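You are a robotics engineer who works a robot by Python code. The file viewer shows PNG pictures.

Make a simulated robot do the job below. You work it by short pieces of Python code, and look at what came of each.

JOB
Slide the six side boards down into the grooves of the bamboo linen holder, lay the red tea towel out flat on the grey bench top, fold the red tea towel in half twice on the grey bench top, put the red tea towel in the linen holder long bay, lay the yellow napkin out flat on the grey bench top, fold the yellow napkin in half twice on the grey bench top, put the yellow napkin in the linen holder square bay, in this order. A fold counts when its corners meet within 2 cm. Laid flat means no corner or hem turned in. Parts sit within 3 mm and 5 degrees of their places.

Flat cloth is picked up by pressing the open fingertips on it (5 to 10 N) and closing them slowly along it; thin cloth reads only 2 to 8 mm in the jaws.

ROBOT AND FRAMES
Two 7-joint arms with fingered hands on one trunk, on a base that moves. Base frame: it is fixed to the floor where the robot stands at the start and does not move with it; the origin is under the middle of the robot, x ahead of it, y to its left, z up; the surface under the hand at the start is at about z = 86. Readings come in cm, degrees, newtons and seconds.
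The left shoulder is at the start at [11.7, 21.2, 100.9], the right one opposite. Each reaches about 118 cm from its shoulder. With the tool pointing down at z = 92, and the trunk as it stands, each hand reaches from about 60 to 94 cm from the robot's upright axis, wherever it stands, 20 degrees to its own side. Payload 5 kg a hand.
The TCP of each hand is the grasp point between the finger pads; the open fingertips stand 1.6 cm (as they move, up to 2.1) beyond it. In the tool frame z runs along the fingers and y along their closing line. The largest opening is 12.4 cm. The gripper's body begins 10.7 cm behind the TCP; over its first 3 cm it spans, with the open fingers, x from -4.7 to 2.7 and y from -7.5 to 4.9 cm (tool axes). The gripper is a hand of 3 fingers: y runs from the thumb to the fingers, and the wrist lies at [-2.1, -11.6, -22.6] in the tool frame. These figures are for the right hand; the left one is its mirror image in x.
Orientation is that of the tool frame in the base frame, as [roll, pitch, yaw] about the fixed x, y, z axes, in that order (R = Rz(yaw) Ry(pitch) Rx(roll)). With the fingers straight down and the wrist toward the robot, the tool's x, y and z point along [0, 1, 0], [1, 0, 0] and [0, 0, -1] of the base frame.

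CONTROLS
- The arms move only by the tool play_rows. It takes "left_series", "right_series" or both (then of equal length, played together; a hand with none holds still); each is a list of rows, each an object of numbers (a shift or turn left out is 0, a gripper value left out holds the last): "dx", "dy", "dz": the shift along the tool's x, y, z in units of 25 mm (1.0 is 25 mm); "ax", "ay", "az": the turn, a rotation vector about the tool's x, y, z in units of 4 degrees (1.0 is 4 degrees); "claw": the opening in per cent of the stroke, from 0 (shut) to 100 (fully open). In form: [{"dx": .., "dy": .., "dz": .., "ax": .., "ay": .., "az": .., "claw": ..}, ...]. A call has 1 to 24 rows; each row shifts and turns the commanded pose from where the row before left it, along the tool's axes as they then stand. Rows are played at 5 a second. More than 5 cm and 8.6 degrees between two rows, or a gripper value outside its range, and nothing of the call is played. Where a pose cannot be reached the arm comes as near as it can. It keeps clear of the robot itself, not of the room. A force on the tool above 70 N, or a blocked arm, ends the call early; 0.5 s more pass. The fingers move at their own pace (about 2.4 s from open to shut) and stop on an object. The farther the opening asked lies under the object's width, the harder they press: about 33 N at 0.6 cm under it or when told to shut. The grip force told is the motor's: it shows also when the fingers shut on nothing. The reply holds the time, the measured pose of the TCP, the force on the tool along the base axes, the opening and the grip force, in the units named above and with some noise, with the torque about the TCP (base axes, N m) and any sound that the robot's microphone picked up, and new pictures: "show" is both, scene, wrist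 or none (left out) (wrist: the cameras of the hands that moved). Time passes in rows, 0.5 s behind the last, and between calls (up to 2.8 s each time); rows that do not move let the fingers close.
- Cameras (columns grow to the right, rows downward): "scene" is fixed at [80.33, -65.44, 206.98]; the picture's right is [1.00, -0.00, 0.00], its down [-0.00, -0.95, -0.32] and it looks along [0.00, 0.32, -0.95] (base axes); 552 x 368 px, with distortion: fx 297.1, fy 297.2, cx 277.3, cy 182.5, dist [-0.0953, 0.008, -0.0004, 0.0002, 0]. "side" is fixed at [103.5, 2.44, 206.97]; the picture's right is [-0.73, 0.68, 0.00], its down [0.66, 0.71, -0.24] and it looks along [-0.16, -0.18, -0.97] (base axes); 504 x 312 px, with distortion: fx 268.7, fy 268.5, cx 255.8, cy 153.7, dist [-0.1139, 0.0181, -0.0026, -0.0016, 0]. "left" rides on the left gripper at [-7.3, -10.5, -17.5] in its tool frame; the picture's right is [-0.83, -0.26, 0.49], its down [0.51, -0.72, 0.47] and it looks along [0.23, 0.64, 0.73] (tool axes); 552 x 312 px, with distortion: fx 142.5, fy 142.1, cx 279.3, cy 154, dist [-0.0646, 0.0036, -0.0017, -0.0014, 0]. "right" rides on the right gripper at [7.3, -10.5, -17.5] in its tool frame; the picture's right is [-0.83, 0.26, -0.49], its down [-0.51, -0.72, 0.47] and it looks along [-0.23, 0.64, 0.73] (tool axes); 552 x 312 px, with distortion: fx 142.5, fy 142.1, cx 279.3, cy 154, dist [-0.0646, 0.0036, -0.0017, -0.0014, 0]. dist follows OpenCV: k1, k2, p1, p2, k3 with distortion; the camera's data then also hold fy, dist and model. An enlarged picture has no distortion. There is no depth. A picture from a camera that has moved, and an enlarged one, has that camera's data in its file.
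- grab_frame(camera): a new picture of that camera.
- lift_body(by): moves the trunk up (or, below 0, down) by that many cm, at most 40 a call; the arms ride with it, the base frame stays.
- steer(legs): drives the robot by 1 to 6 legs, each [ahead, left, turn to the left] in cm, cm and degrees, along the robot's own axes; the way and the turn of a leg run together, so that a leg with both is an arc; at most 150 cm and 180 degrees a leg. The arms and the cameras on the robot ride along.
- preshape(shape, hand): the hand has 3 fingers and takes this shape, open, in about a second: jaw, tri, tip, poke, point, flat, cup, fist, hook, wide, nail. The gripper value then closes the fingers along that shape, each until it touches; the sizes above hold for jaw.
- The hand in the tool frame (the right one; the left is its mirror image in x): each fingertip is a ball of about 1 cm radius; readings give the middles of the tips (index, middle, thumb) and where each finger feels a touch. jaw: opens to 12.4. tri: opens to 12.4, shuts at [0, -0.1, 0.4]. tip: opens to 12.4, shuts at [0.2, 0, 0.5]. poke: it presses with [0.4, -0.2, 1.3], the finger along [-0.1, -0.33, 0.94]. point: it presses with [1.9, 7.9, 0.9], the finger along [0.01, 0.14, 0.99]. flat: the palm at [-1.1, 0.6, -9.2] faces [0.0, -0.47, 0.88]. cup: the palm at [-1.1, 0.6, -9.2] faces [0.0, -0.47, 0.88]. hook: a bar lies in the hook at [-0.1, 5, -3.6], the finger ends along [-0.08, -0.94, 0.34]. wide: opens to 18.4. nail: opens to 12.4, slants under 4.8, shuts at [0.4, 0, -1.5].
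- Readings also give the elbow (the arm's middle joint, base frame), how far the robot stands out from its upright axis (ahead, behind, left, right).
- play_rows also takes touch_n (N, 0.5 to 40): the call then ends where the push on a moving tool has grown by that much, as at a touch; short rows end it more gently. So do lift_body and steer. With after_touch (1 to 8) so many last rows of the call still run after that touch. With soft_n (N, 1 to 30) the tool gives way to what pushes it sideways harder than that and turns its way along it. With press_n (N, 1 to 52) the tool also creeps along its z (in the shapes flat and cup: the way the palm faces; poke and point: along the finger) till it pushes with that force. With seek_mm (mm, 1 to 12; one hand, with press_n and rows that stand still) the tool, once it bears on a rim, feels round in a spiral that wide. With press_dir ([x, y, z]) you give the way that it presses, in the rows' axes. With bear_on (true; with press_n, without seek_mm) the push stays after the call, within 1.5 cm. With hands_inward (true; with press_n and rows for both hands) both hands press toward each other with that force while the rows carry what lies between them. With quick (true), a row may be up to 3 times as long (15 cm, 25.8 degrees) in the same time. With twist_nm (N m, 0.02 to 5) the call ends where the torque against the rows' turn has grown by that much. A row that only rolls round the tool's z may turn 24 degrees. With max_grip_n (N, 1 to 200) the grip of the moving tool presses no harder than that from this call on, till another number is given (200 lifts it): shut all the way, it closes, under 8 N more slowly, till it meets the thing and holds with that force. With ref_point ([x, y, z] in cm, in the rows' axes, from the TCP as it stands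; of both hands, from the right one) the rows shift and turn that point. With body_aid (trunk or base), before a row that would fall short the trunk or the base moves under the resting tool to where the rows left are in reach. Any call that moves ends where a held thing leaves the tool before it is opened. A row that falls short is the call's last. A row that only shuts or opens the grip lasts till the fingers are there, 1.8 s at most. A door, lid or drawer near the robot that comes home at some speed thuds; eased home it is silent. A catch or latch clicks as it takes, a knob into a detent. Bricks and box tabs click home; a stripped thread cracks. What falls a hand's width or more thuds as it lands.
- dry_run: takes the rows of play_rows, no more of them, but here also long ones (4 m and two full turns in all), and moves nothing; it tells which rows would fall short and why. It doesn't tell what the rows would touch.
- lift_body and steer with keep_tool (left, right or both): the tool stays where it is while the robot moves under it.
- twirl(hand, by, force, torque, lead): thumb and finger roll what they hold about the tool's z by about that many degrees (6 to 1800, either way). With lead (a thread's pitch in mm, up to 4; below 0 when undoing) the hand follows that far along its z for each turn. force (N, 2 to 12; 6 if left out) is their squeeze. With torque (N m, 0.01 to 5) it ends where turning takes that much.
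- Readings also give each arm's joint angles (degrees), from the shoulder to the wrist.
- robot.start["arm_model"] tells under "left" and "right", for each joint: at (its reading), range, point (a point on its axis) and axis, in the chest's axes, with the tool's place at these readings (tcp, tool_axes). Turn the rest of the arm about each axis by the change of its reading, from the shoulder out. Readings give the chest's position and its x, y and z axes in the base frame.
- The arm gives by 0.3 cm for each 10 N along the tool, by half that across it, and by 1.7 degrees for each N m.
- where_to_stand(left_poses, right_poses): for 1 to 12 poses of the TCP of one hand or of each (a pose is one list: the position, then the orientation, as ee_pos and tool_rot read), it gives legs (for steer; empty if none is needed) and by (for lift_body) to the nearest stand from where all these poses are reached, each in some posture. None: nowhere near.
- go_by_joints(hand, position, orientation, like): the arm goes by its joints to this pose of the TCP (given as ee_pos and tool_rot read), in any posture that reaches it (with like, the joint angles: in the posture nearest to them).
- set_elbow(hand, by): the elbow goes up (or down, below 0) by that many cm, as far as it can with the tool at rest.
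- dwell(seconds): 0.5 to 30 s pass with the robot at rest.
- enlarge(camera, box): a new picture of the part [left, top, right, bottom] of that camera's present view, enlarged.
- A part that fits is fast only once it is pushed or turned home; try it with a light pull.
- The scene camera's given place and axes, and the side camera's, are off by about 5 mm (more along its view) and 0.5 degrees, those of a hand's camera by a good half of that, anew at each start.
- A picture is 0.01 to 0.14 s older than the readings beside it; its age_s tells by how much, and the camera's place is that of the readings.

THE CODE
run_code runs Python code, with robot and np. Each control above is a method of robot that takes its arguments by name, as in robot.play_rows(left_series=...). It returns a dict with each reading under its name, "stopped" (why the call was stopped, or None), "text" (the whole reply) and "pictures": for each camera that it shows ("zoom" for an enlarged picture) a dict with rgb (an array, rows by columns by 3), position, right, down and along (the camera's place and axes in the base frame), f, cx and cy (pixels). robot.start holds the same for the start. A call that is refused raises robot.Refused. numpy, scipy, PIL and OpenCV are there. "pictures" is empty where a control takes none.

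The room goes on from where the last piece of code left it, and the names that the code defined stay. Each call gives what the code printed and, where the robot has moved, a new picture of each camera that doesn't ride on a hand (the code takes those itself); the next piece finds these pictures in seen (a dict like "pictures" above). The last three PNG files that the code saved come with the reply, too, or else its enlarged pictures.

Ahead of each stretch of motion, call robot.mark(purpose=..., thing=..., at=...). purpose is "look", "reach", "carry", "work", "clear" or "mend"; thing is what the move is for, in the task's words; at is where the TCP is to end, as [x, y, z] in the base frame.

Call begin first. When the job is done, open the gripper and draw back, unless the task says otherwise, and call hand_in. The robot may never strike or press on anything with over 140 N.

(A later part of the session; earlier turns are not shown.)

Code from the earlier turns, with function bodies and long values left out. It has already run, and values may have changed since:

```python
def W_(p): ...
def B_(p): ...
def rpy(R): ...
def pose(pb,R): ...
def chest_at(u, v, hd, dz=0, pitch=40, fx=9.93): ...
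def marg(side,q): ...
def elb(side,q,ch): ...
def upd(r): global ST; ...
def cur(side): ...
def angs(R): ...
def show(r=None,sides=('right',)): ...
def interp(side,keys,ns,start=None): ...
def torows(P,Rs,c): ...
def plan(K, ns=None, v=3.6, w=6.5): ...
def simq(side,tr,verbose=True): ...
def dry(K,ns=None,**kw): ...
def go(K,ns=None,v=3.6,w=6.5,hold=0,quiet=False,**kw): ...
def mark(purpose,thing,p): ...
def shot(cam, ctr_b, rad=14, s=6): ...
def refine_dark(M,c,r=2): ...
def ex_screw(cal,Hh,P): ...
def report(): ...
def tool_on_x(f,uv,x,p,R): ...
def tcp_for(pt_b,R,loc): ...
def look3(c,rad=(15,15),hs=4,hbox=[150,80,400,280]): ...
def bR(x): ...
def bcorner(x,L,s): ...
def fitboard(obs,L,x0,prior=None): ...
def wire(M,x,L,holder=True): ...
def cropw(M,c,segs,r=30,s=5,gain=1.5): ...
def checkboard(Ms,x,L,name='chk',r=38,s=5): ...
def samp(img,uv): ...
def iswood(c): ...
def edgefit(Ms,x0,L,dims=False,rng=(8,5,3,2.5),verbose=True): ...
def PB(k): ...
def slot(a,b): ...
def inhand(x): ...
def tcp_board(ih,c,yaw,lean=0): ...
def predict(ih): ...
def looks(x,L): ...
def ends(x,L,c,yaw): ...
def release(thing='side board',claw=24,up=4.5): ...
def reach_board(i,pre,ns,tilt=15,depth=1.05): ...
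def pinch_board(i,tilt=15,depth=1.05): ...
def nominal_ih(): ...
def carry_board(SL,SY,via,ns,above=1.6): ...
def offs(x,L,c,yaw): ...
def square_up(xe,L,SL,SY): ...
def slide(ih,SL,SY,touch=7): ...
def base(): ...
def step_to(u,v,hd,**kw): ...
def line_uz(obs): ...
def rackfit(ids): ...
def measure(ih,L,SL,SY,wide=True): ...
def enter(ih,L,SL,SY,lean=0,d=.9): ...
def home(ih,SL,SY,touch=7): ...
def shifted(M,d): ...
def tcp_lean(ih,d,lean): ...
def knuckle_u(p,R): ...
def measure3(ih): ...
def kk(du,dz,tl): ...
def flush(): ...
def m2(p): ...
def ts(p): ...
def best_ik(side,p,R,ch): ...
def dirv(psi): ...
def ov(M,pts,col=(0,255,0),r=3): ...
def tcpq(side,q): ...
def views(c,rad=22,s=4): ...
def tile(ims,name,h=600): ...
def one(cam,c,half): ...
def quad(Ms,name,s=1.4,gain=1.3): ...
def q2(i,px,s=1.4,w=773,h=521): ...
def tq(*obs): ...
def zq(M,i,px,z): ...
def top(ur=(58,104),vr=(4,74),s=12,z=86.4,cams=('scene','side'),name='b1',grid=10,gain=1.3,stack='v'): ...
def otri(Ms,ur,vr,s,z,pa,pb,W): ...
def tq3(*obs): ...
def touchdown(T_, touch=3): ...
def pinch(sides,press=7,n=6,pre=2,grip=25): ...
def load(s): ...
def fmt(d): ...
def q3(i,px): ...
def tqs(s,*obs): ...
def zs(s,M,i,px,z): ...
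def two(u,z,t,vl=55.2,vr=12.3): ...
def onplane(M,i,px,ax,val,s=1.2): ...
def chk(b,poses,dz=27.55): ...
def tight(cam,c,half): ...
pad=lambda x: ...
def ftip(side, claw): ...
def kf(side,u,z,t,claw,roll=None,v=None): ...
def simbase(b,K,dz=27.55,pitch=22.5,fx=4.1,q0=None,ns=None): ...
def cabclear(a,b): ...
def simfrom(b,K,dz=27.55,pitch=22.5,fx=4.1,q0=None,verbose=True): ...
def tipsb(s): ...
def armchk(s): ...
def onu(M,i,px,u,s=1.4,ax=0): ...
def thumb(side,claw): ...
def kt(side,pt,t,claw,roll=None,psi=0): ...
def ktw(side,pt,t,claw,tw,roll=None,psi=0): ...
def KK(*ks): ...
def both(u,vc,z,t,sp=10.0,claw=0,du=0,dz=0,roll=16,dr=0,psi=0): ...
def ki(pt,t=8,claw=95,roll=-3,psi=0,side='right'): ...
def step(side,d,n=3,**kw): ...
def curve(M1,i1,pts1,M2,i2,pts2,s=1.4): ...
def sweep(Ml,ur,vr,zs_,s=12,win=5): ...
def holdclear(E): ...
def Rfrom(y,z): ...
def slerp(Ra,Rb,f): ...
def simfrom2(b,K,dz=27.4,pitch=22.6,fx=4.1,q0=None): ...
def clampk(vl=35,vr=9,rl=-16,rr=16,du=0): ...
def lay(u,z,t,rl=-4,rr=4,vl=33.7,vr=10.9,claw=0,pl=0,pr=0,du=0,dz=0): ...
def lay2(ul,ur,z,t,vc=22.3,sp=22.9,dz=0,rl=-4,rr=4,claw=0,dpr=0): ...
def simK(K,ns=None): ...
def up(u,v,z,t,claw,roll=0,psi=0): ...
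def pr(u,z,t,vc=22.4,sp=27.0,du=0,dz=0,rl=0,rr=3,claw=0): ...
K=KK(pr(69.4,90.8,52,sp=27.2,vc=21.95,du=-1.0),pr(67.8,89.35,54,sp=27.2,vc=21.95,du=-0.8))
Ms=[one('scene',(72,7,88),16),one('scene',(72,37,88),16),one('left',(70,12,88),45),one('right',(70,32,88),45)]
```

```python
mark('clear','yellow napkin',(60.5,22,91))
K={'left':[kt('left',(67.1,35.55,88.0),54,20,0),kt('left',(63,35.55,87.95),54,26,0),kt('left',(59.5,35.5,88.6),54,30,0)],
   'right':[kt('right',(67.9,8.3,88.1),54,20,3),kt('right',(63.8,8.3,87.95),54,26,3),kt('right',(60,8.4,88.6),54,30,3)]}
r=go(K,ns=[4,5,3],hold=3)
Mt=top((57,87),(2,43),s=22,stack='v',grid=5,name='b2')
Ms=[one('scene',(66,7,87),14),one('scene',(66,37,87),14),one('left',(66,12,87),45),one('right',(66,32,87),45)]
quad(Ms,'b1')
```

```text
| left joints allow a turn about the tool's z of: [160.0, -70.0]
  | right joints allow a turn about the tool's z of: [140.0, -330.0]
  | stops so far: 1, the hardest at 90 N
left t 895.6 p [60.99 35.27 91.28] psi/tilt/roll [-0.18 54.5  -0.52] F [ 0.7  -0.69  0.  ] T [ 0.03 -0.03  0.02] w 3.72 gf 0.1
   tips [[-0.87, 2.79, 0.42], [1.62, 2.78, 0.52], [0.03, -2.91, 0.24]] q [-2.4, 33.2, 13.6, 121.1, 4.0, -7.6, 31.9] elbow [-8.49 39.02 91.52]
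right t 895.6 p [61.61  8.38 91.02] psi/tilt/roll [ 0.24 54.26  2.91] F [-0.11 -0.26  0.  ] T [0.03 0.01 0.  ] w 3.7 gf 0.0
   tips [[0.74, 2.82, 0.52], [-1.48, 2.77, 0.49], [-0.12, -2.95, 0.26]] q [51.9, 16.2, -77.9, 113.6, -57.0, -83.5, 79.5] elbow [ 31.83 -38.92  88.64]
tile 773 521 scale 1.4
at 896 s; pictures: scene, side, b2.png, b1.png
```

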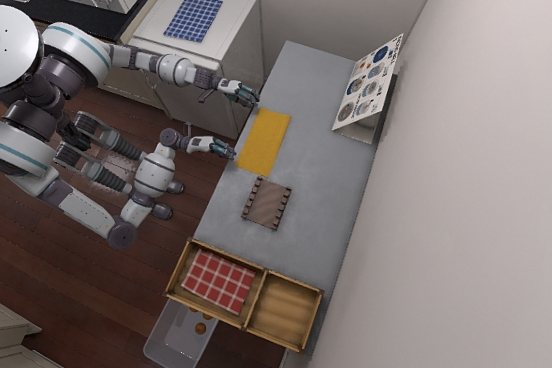

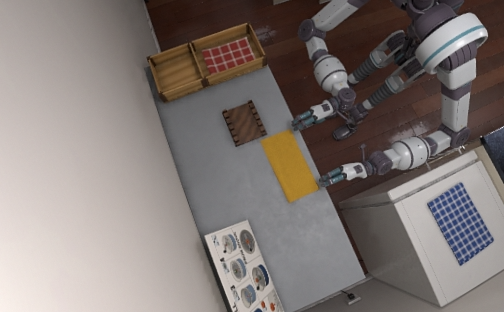

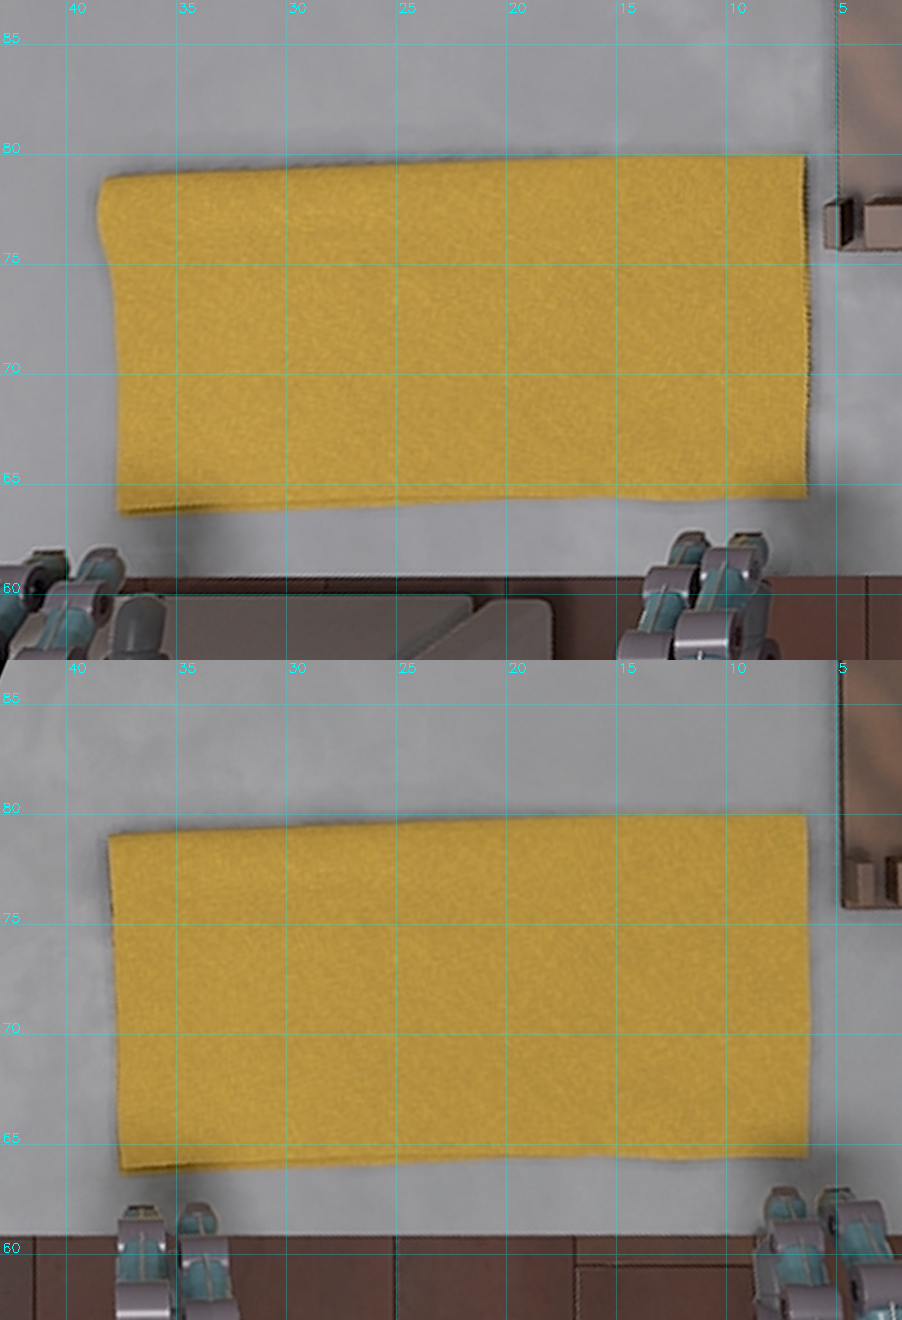

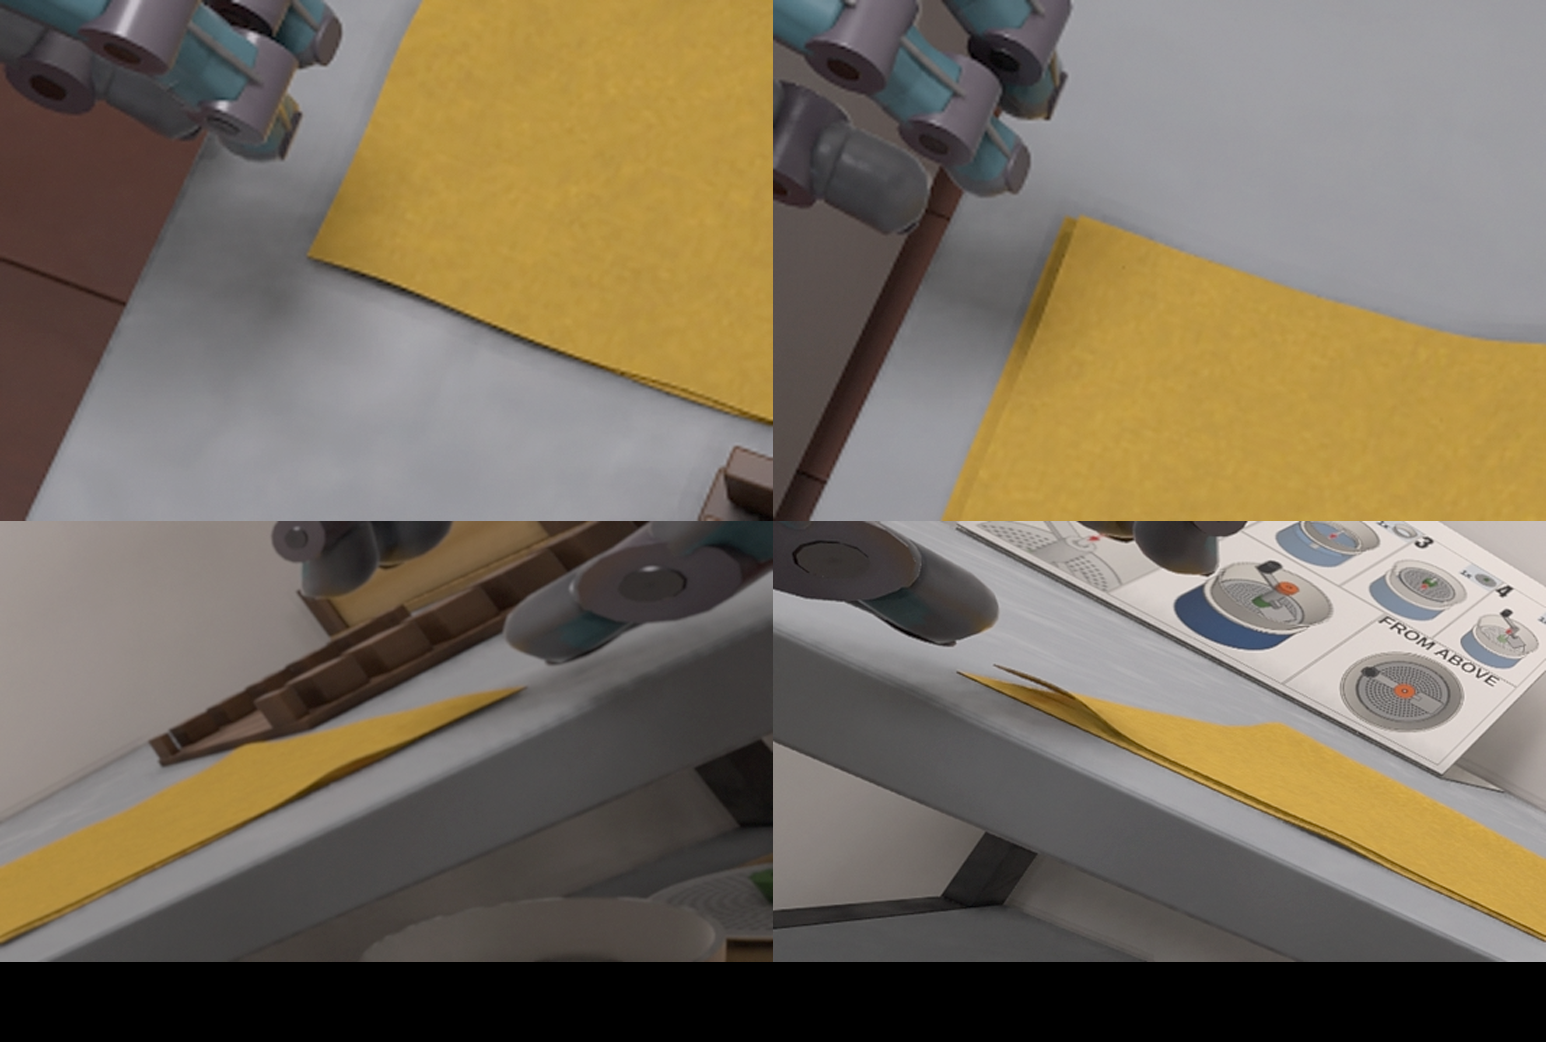

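```python
K={'right':[up(65,12,95.5,35,65,2,psi=28),up(70.5,19.5,93.5,10,100,0,psi=72),up(71.9,22.1,90,2,100,0,psi=91.5),up(71.9,22.1,88.2,1,100,0,psi=91.5),
  up(73.3,23.6,87.6,1,100,psi=74),up(76,23.8,87.6,1,100,psi=48),up(78,23,87.6,1,100,psi=22),up(77,22,87.6,1,100,psi=-8),up(69.5,22,87.6,1,100,psi=-8)]}
simK(K); dry({'right':K['right'][:4]})
for psi in (91.5,48,-8):
    p,R,c=up(72,22,87.6,1,100,psi=psi); print([ (p+B_(R@np.array(t))).round(2) for t in ([0.9,7.05,0.37],[-1.6,7.2,0.47],[0,-7.2,0.2],[7.3,-10.5,-17.5])])
```

```text
right [6 8 4 2 3 4 4 5 3] err 0.00 marg 18 cab 44.3 hold 17 [ 87.  -3. -84.  83.  26. -95.  91.] [ 51. -22. 109.]
ns [6 8 4 2]
right sim: max err 0.00 min margin 24 elbow zmin 87 end q [ 89.   5. -77.  70.  84. -58. -32.] elbow [ 52.31 -28.23 110.95]
every row is in reach
right fingertips at the last pose, as now bent (base frame): [[75.2, -2.5, 87.7], [77.3, -3.3, 87.7], [74.1, -8.2, 87.8]]
[array([70.92, 29.03, 87.35]), array([73.41, 29.25, 87.26]), array([72.19, 14.81, 87.27]), array([ 64.99,  11.01, 104.91])]
[array([76.05, 27.85, 87.35]), array([78.01, 26.29, 87.26]), array([67.19, 16.65, 87.27]), array([ 59.35,  18.86, 104.91])]
[array([79.11, 21.91, 87.35]), array([78.91, 19.41, 87.26]), array([64.87, 23.  , 87.27]), array([ 62.32,  30.73, 104.91])]
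at 896 s; pictures: scene, side
```

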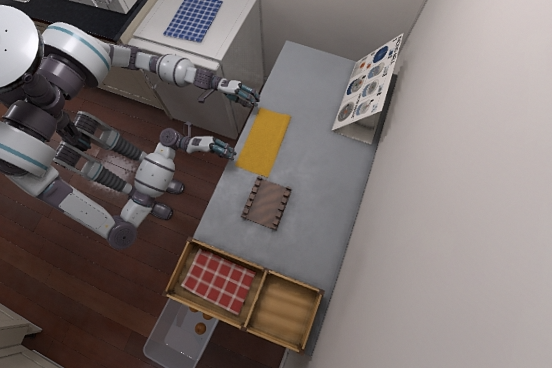

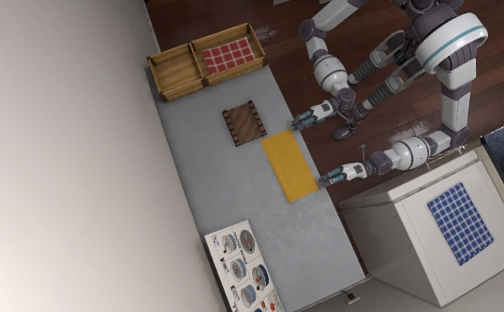

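```python
mark('reach','yellow napkin',(71.7,22.1,87.6))
K={'right':[up(65,12,95.8,35,65,2,psi=28),up(70.5,19.5,93.8,10,100,0,psi=72),up(71.7,22.1,90.2,2,100,0,psi=91.5),up(71.7,22.1,88.3,1,100,0,psi=91.5)]}
r=go(K,ns=[6,8,4,2],hold=1,quiet=True)
r=upd(robot.play_rows(right_series=[{'dx':0.}]*6,press_n=4.5)); show(r); print(tipsb('right').round(2))
Ms=[one('scene',(72,22,88),40),one('side',(72,22,88),42),one('left',(72,22,88),60),one('right',(72,22,88),100)]
quad(Ms,'b1')
```

```text
| right joints allow a turn about the tool's z of: [170.0, -60.0]
  | stops so far: 1, the hardest at 90 N
right t 901.6 p [71.54 22.07 87.4 ] psi/tilt/roll [91.5  1.1  0.2] F [ 0.33 -0.3   6.1 ] T [-0.05 -0.05 -0.05] w 11.73 gf 0.0
   tips [[0.83, 7.09, 0.37], [-1.57, 7.16, 0.48], [-0.03, -7.37, 0.19]] q [95.4, 5.3, -88.0, 69.5, 93.6, -50.8, -32.6] elbow [ 53.42 -28.71 115.04]
[[70.52 29.15 87.17]
 [72.92 29.28 87.05]
 [71.76 14.71 87.07]]
tile 773 521 scale 1.4
at 902 s; pictures: scene, side, b1.png
```

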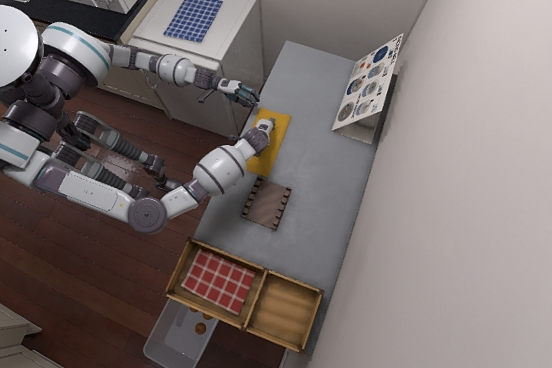

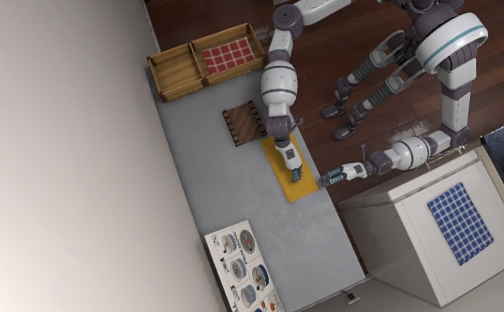

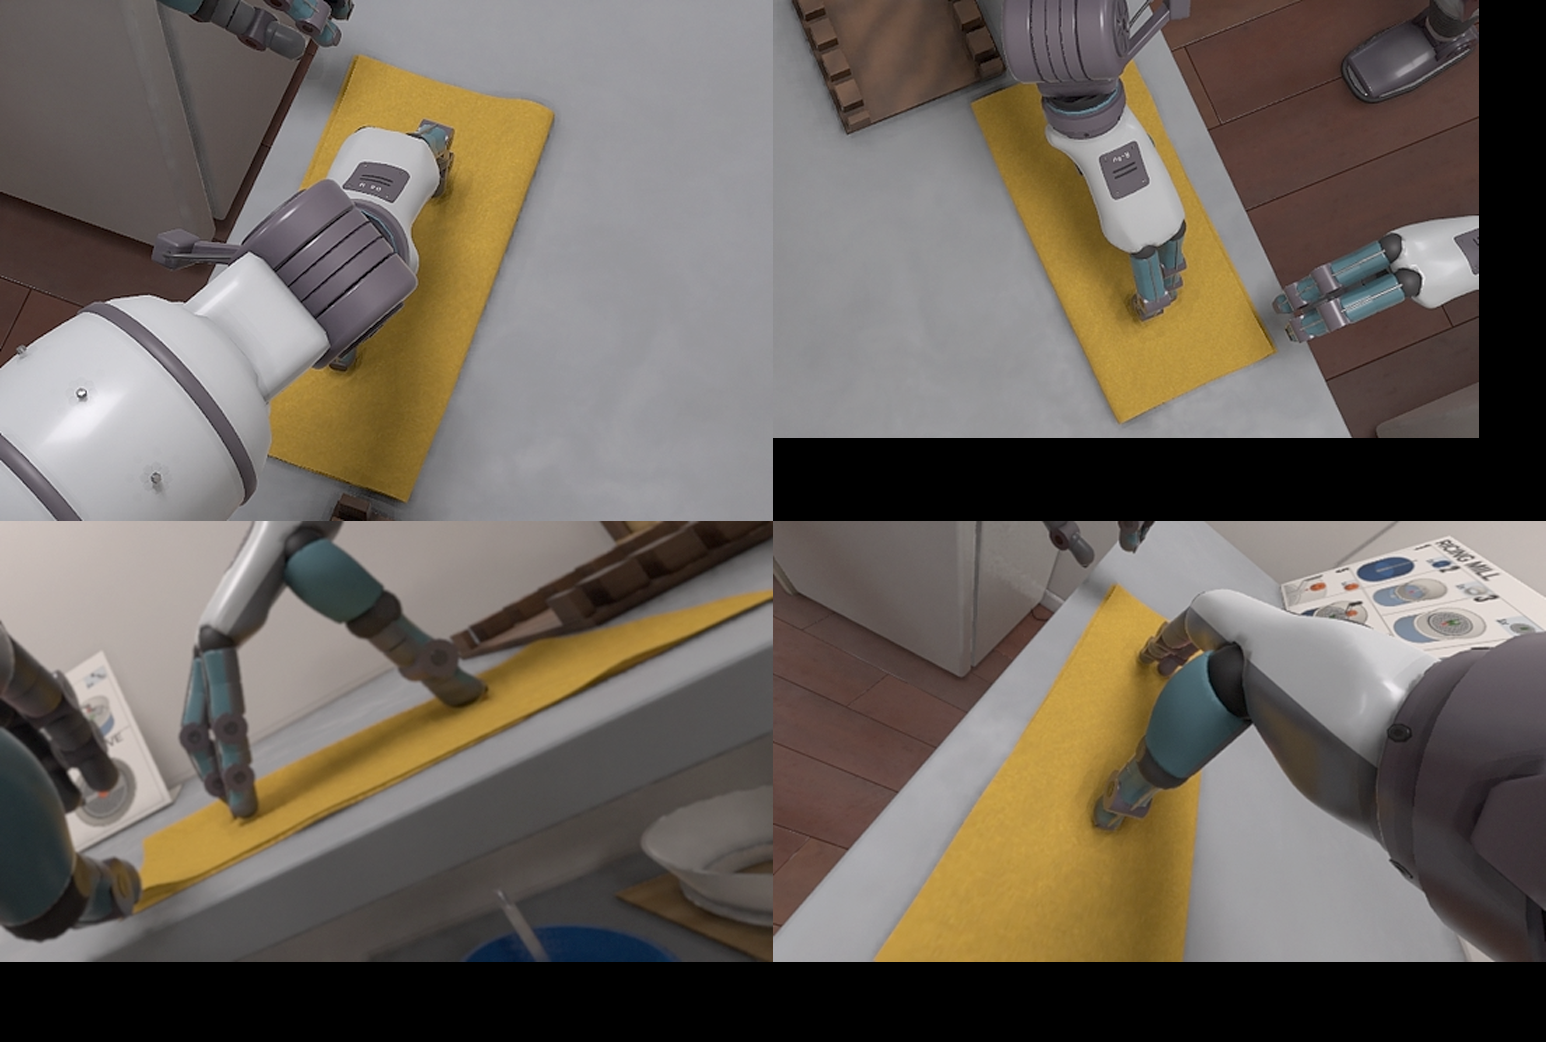

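```python
mark('work','yellow napkin',(77,22,87.4))
z0=cur('right')[0][2]
K={'right':[up(73.0,23.8,z0,1.1,100,0.2,psi=76),up(76,24.2,z0,1.1,100,0.2,psi=48)]}
r=go(K,ns=[5,7],press_n=4.5); print(tipsb('right').round(2))
Ms=[one('scene',(76,23,88),42),one('side',(76,23,88),42),one('left',(72,22,88),60),one('right',(76,23,88),100)]
quad(Ms,'b1')
```

```text
| right joints allow a turn about the tool's z of: [100.0, -80.0]
  | stops so far: 1, the hardest at 90 N
right t 905.0 p [75.84 24.25 87.47] psi/tilt/roll [48.3  0.9  0.2] F [-1.   -0.18  5.  ] T [-0.06 -0.01  0.11] w 11.32 gf 0.1
   tips [[0.83, 7.09, 0.37], [-1.5, 7.21, 0.51], [0.16, -6.86, 0.14]] q [97.7, 3.2, -93.0, 73.4, 56.7, -48.8, 34.1] elbow [ 54.27 -26.85 116.36]
[[79.94 30.1  87.21]
 [81.76 28.64 87.07]
 [71.16 19.24 87.22]]
tile 773 521 scale 1.4
at 905 s; pictures: scene, side, b1.png
```

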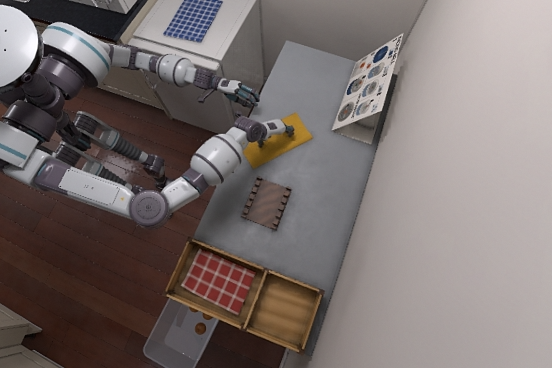

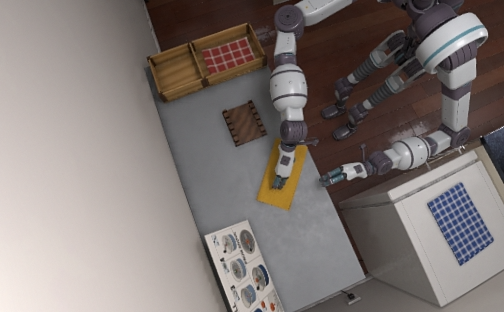

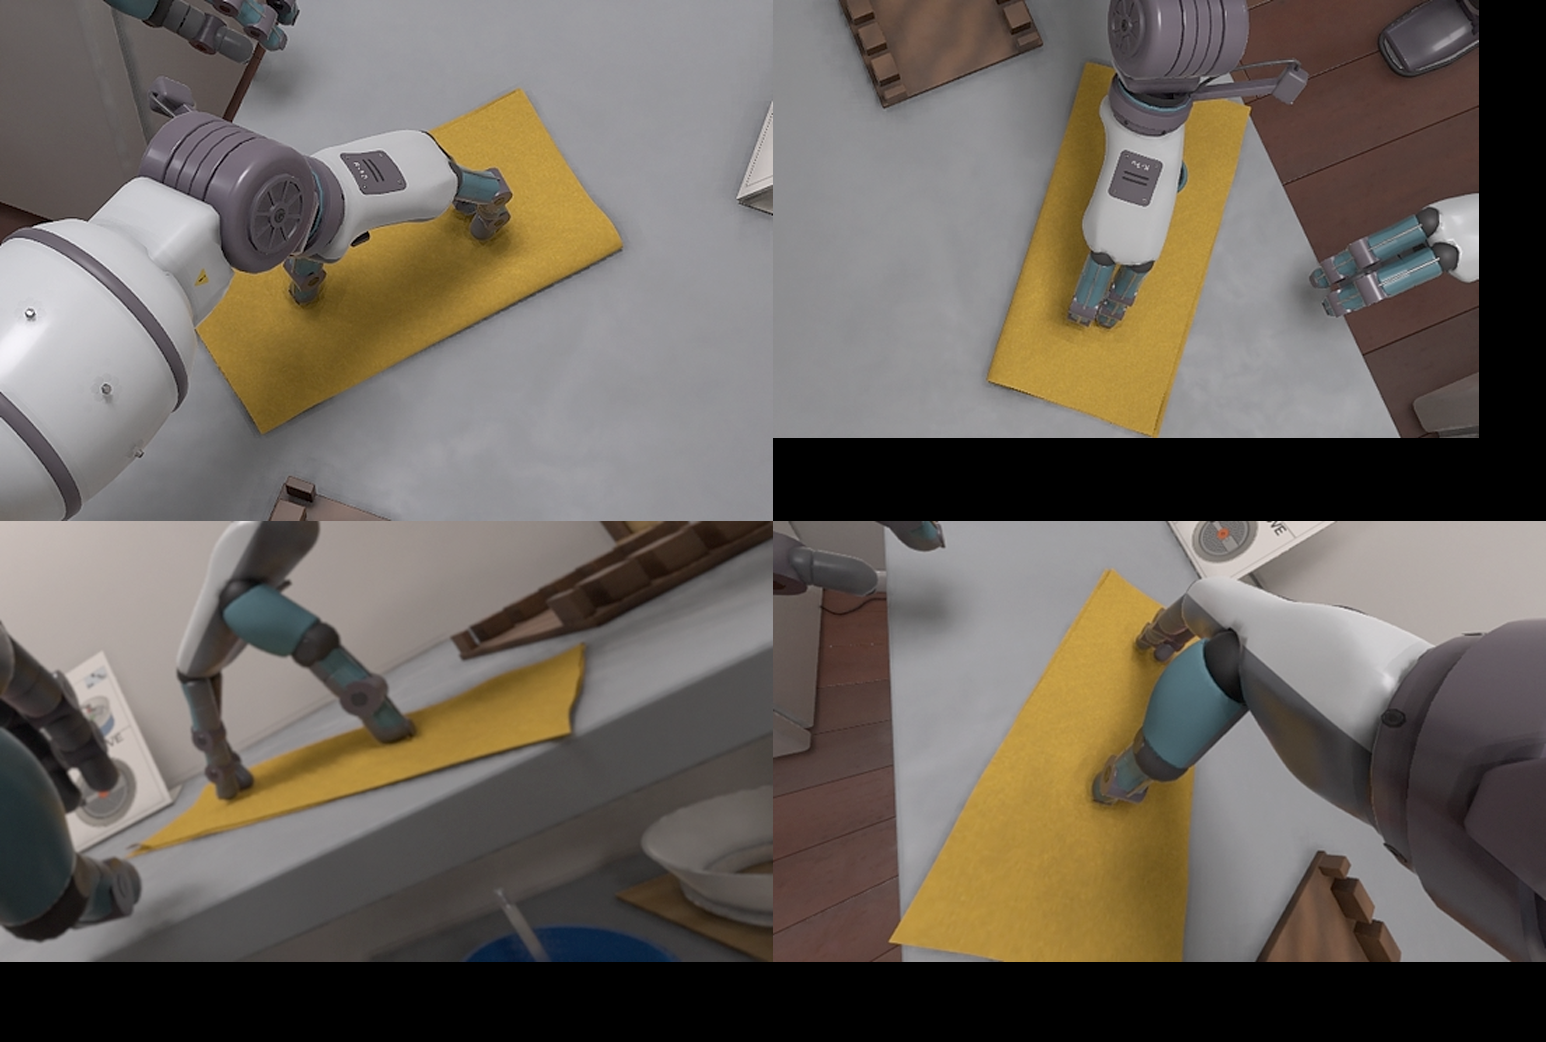

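```python
a=zs(1.4,Ms[0],0,(262,434),86.5); b=zs(1.4,Ms[0],0,(622,248),86.5); c=zs(1.4,Ms[0],0,(521,90),86.5); print(a,b,c,np.degrees(np.arctan2(*(b-a)[1::-1])),(a+c)/2)
def scoop(vc,sp=11.6,roll=13):
    return {s:[kt(s,(56.6,vc+g*sp/2,79.2),70,62,-g*roll),kt(s,(61.9,vc+g*sp/2,78.2),80,70,-g*roll),kt(s,(57.6,vc+g*sp/2,85.2),74,24,-g*roll)] for s,g in (('left',1),('right',-1))}
for vc in (16,19,22):
    S=scoop(vc); F=KK(both(56,vc,105,68,11.6,roll=13),both(55.3,vc,115.3,68,11.6,roll=13),both(54.8,vc,104,60,11.6,roll=13),both(82,vc,100,30,11.6,roll=13),both(67,vc,89.4,54,11.6,roll=13))
    pre=KK(both(60,vc,95,45,11.6,roll=13))
    print(vc); simK({s:pre[s]+S[s] for s in S});  simK({s:pre[s]+S[s]+F[s] for s in S})
```

```text
[72.77  7.71 86.5 ] [92.06 31.03 86.5 ] [80.47 40.96 86.5 ] 50.41037998794208 [76.62 24.33 86.5 ]
16
left [10  4  2  3] err 0.00 marg 11 cab 10.5 hold 65 [ -3.  21.   5. 114.   1.  24.  26.] [-10.  30.  87.]
right [10  4  2  3] err 0.00 marg 22 cab 48.0 hold 17 [ 43.  18. -78. 104. -89. -70. 101.] [ 25. -40.  85.]
left [10  4  2  3  5  3  4  9  6] err 2.45 marg 2 cab 9.2 hold 39 [  9.  32.  -2. 117.   7.  -8.  31.] [-0. 38. 88.]
right [10  4  2  3  5  3  4  9  6] err 0.00 marg 11 cab 48.0 hold 17 [ 39.  11. -58. 108. -60. -55.  79.] [ 23. -36.  84.]
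19
left [10  4  2  3] err 0.00 marg 13 cab 10.7 hold 65 [ -3.  24.   6. 112.   3.  26.  27.] [-10.  32.  88.]
right [10  4  2  3] err 0.00 marg 25 cab 45.0 hold 16 [ 44.  14. -79. 101. -89. -71. 100.] [ 26. -37.  85.]
left [10  4  2  3  5  3  4  9  6] err 1.20 marg 2 cab 9.3 hold 41 [  9.  35.  -1. 116.   7.  -6.  35.] [-1. 40. 90.]
right [10  4  2  3  5  3  4  9  6] err 0.00 marg 14 cab 45.0 hold 16 [ 42.   9. -62. 105. -60. -58.  81.] [ 25. -34.  84.]
22
left [10  4  2  3] err 0.00 marg 15 cab 11.1 hold 64 [ -3.  26.   8. 110.   5.  27.  28.] [-10.  34.  89.]
right [10  4  2  3] err 0.00 marg 25 cab 42.0 hold 16 [ 44.  11. -80.  98. -89. -71. 100.] [ 26. -35.  85.]
left [10  4  2  3  5  3  4  9  6] err 0.00 marg 2 cab 9.5 hold 43 [  8.  39.   1. 114.   7.  -4.  38.] [-1. 42. 92.]
right [10  4  2  3  5  3  4  9  6] err 0.00 marg 18 cab 42.0 hold 16 [ 45.   7. -65. 102. -60. -61.  82.] [ 27. -32.  85.]
at 905 s; pictures: none, as the robot has not moved
```

```python
z0=cur('right')[0][2]
K={'right':[up(77.3,24.3,z0,1.0,100,0.2,psi=24),up(76.3,24.3,z0,1.0,100,0.2,psi=-3)]}
r=go(K,ns=[6,7],press_n=4.5); print(tipsb('right').round(2))
Mt=top((55,97),(8,40),s=17,stack='h',grid=5,name='b2')
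Ms=[one('left',(70,24,88),60),one('right',(70,24,88),100)]
quad(Ms,'b1')
```

```text
| right joints allow a turn about the tool's z of: [50.0, -130.0]
  | stops so far: 1, the hardest at 90 N
right t 910.4 p [76.67 24.29 87.49] psi/tilt/roll [-3.31  1.1   0.5 ] F [ 0.81 -0.97  4.1 ] T [-0.01  0.08  0.09] w 11.06 gf 0.0
   tips [[0.83, 7.09, 0.37], [-1.55, 7.12, 0.53], [0.16, -6.86, 0.14]] q [93.7, -5.6, -89.1, 70.2, 33.5, -81.6, 85.9] elbow [ 52.18 -19.53 113.85]
[[83.8  24.71 87.26]
 [83.69 22.33 87.08]
 [69.83 24.84 87.22]]
tile 773 521 scale 1.4
at 912 s; pictures: scene, side, b2.png, b1.png
```

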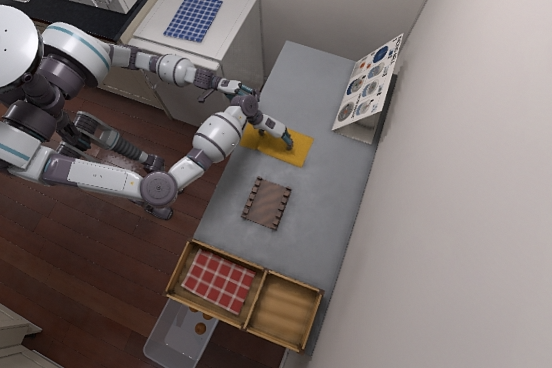

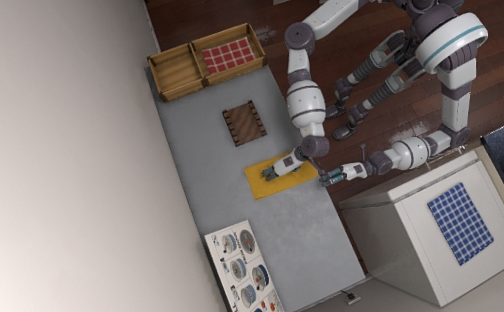

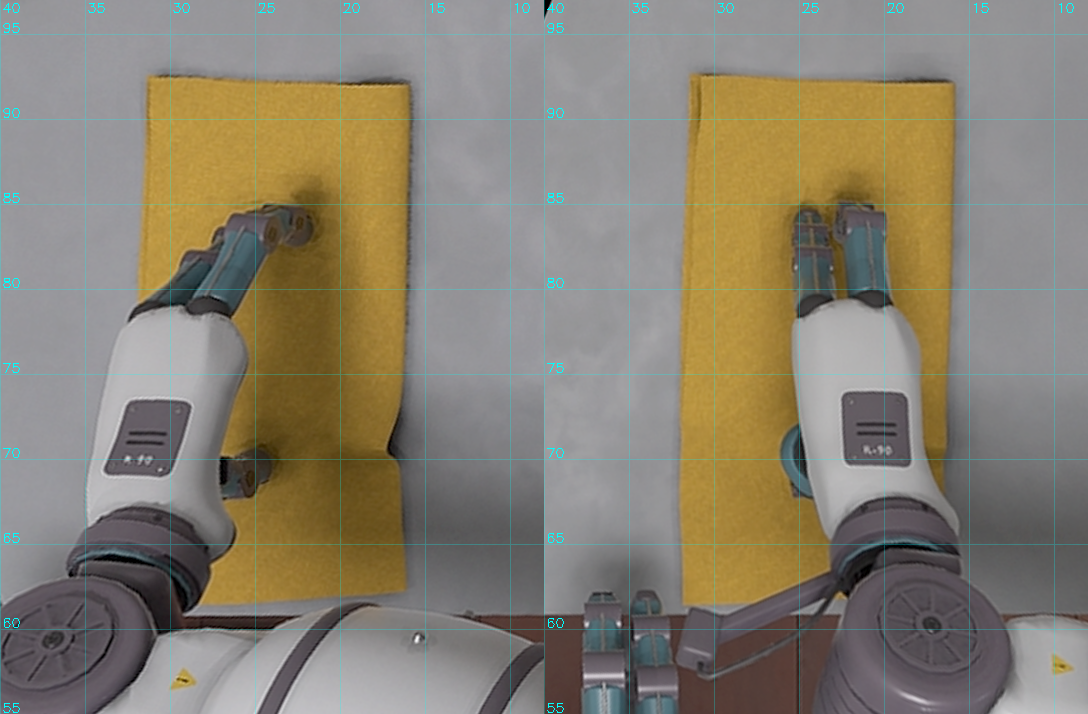

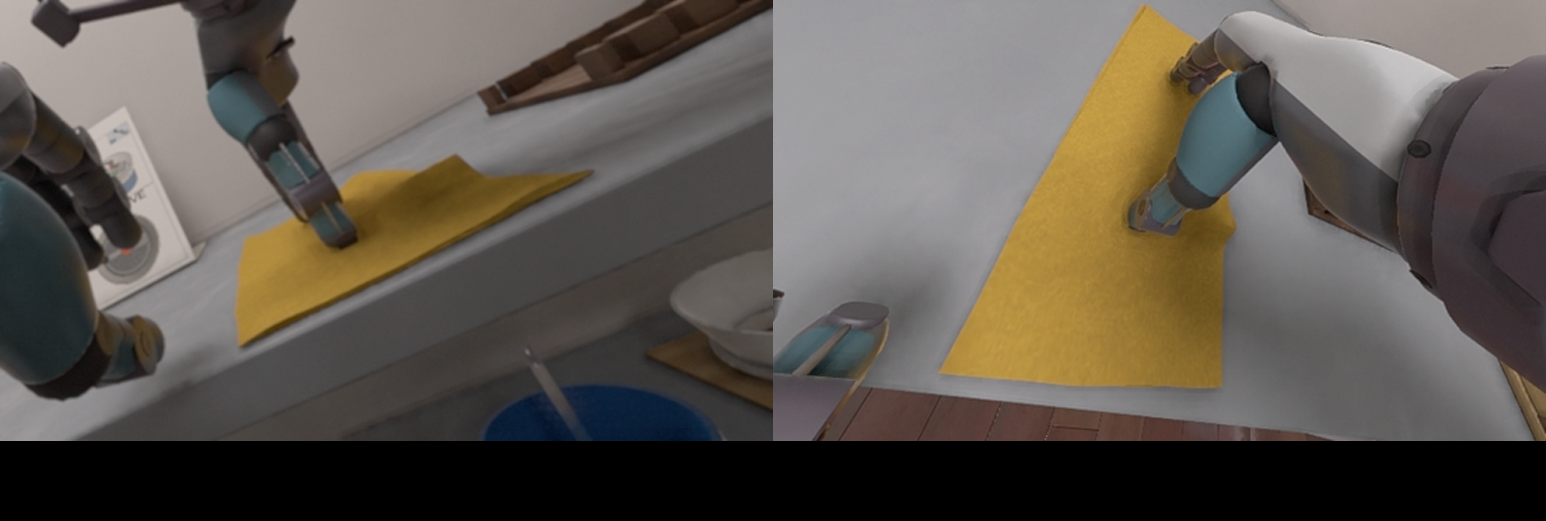

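```python
mark('work','yellow napkin',(69.7,24.2,87.4))
z0=cur('right')[0][2]
K={'right':[up(69.7,24.2,z0,1.0,100,0.2,psi=-1.5)]}
r=go(K,ns=[10],press_n=4.5); print(tipsb('right').round(2))
Mt=top((52,94),(8,40),s=17,stack='h',grid=5,name='b2')
Ms=[one('left',(62,24,85),60),one('right',(62,24,86),100)]
quad(Ms,'b1')
```

```text
| right joints allow a turn about the tool's z of: [70.0, -160.0]
  | stops so far: 1, the hardest at 90 N
right t 914.2 p [69.61 24.05 87.33] psi/tilt/roll [-1.5  0.8 -0.2] F [ 1.95 -0.32  6.2 ] T [-0.03  0.13  0.  ] w 11.06 gf 0.0
   tips [[0.83, 7.09, 0.37], [-1.64, 7.17, 0.54], [0.1, -6.67, 0.21]] q [91.7, -3.6, -89.5, 81.1, 31.4, -88.1, 89.5] elbow [ 51.93 -21.61 112.27]
[[76.73 24.69 87.06]
 [76.74 22.22 86.9 ]
 [62.95 24.33 87.03]]
tile 773 521 scale 1.4
at 916 s; pictures: scene, side, b2.png, b1.png
```

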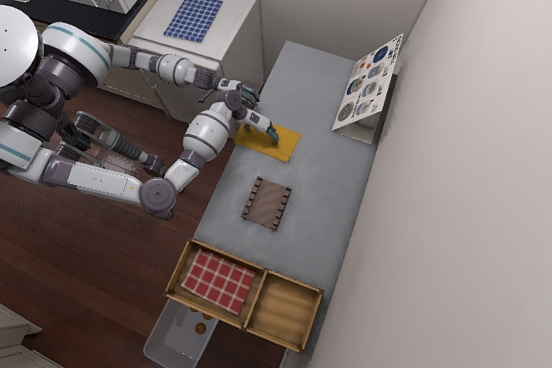

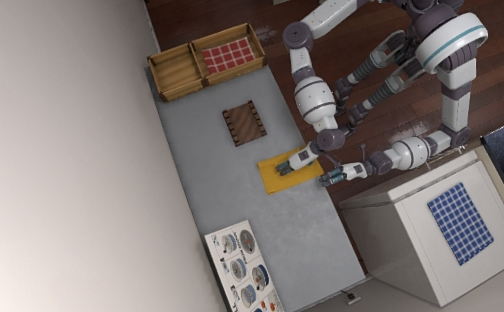

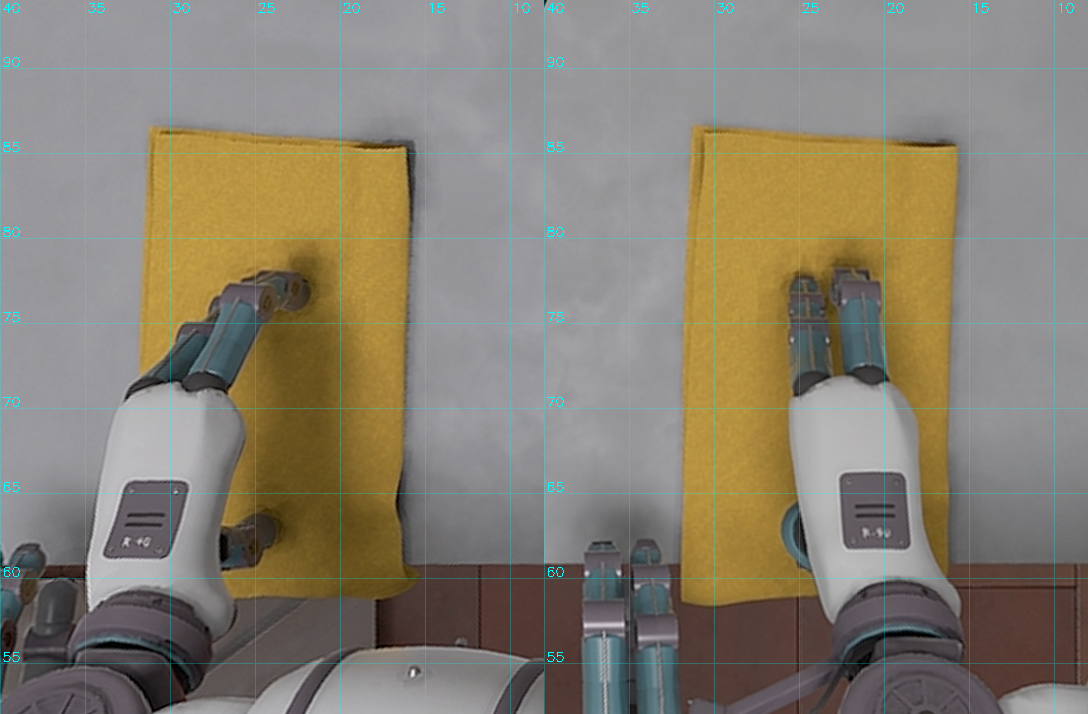

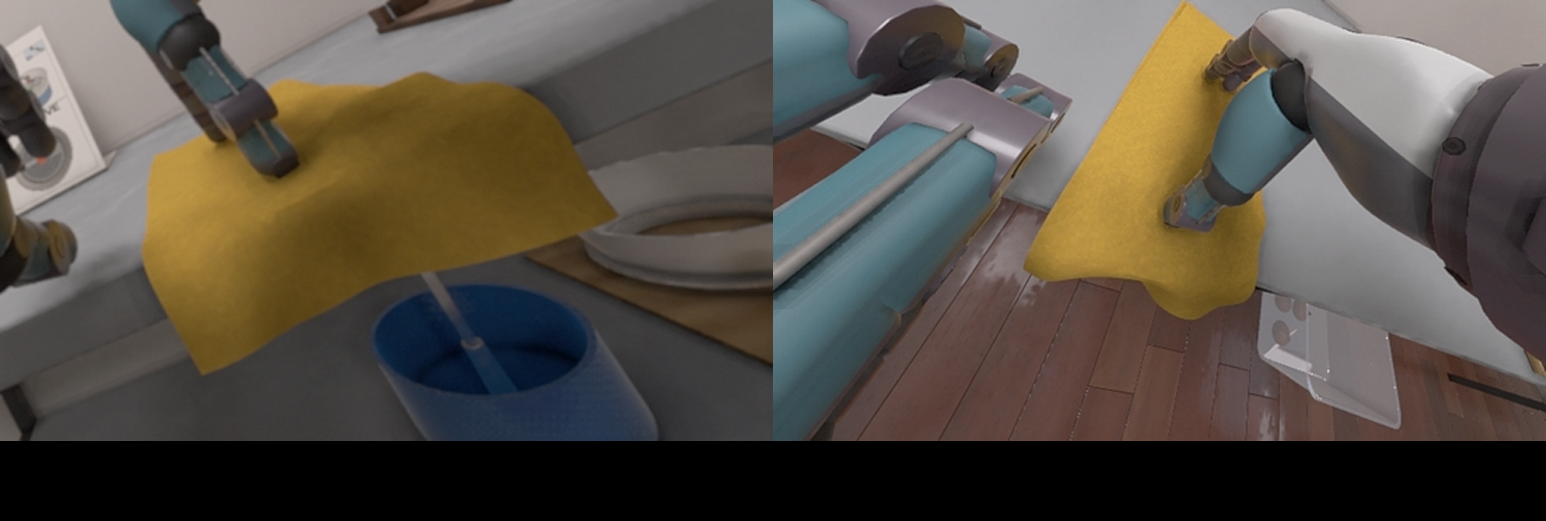

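```python
M2=[Ms[0],Ms[1],one('scene',(59,17,84),12),one('side',(59,31,84),12)]
quad(M2,'b1',gain=1.6)
print('L',tqs(1.4,(Ms[0],0,(203,374)),(Ms[1],1,(1025,268))),'R',tqs(1.4,(Ms[0],0,(617,215)),(Ms[1],1,(1243,303))))
def handpts(s,p,R,c):
    g=1 if s=='right' else -1
    P=[(7.3*g,-10.5,-17.5),(4*g,-10.5,-18.5),(0.9*g,1+.062*c,.5),(-1.6*g,1+.062*c,.5),(0,-1.1-.063*c,.3),(0,3+.05*c,-4),(0,-3.5-.04*c,-4),(0,2,-10),(0,-4,-11),(-1*g,-6,-16),(-2.1*g,-11.6,-22.6)]
    rad=[2.2,1.2,1,1,1,2.5,1.7,3.5,3.5,4,5.5]
    return np.array([p+B_(R@np.array(q,float)) for q in P]),np.array(rad)
def hh(K,ns=None):
    tr,rows,ns=plan(K,ns); out=[]
    for i in range(len(tr['left'][0])):
        A,ra=handpts('left',tr['left'][0][i],tr['left'][1][i],tr['left'][2][i]); Bp,rb=handpts('right',tr['right'][0][i],tr['right'][1][i],tr['right'][2][i])
        D=np.linalg.norm(A[:,None]-Bp[None],axis=2)-ra[:,None]-rb[None]; out.append((D.min(),*np.unravel_index(D.argmin(),D.shape)))
    out=np.array(out); print('hand-hand gap',out[:,0].round(1),'worst',out[out[:,0].argmin()])
    return tr
```

```text
tile 773 521 scale 1.4
L (array([57.58, 31.74, 82.39]), array([0.08, 0.08])) R (array([59.37, 15.62, 81.95]), array([1.26, 1.26]))
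at 918 s; pictures: b1.png
```

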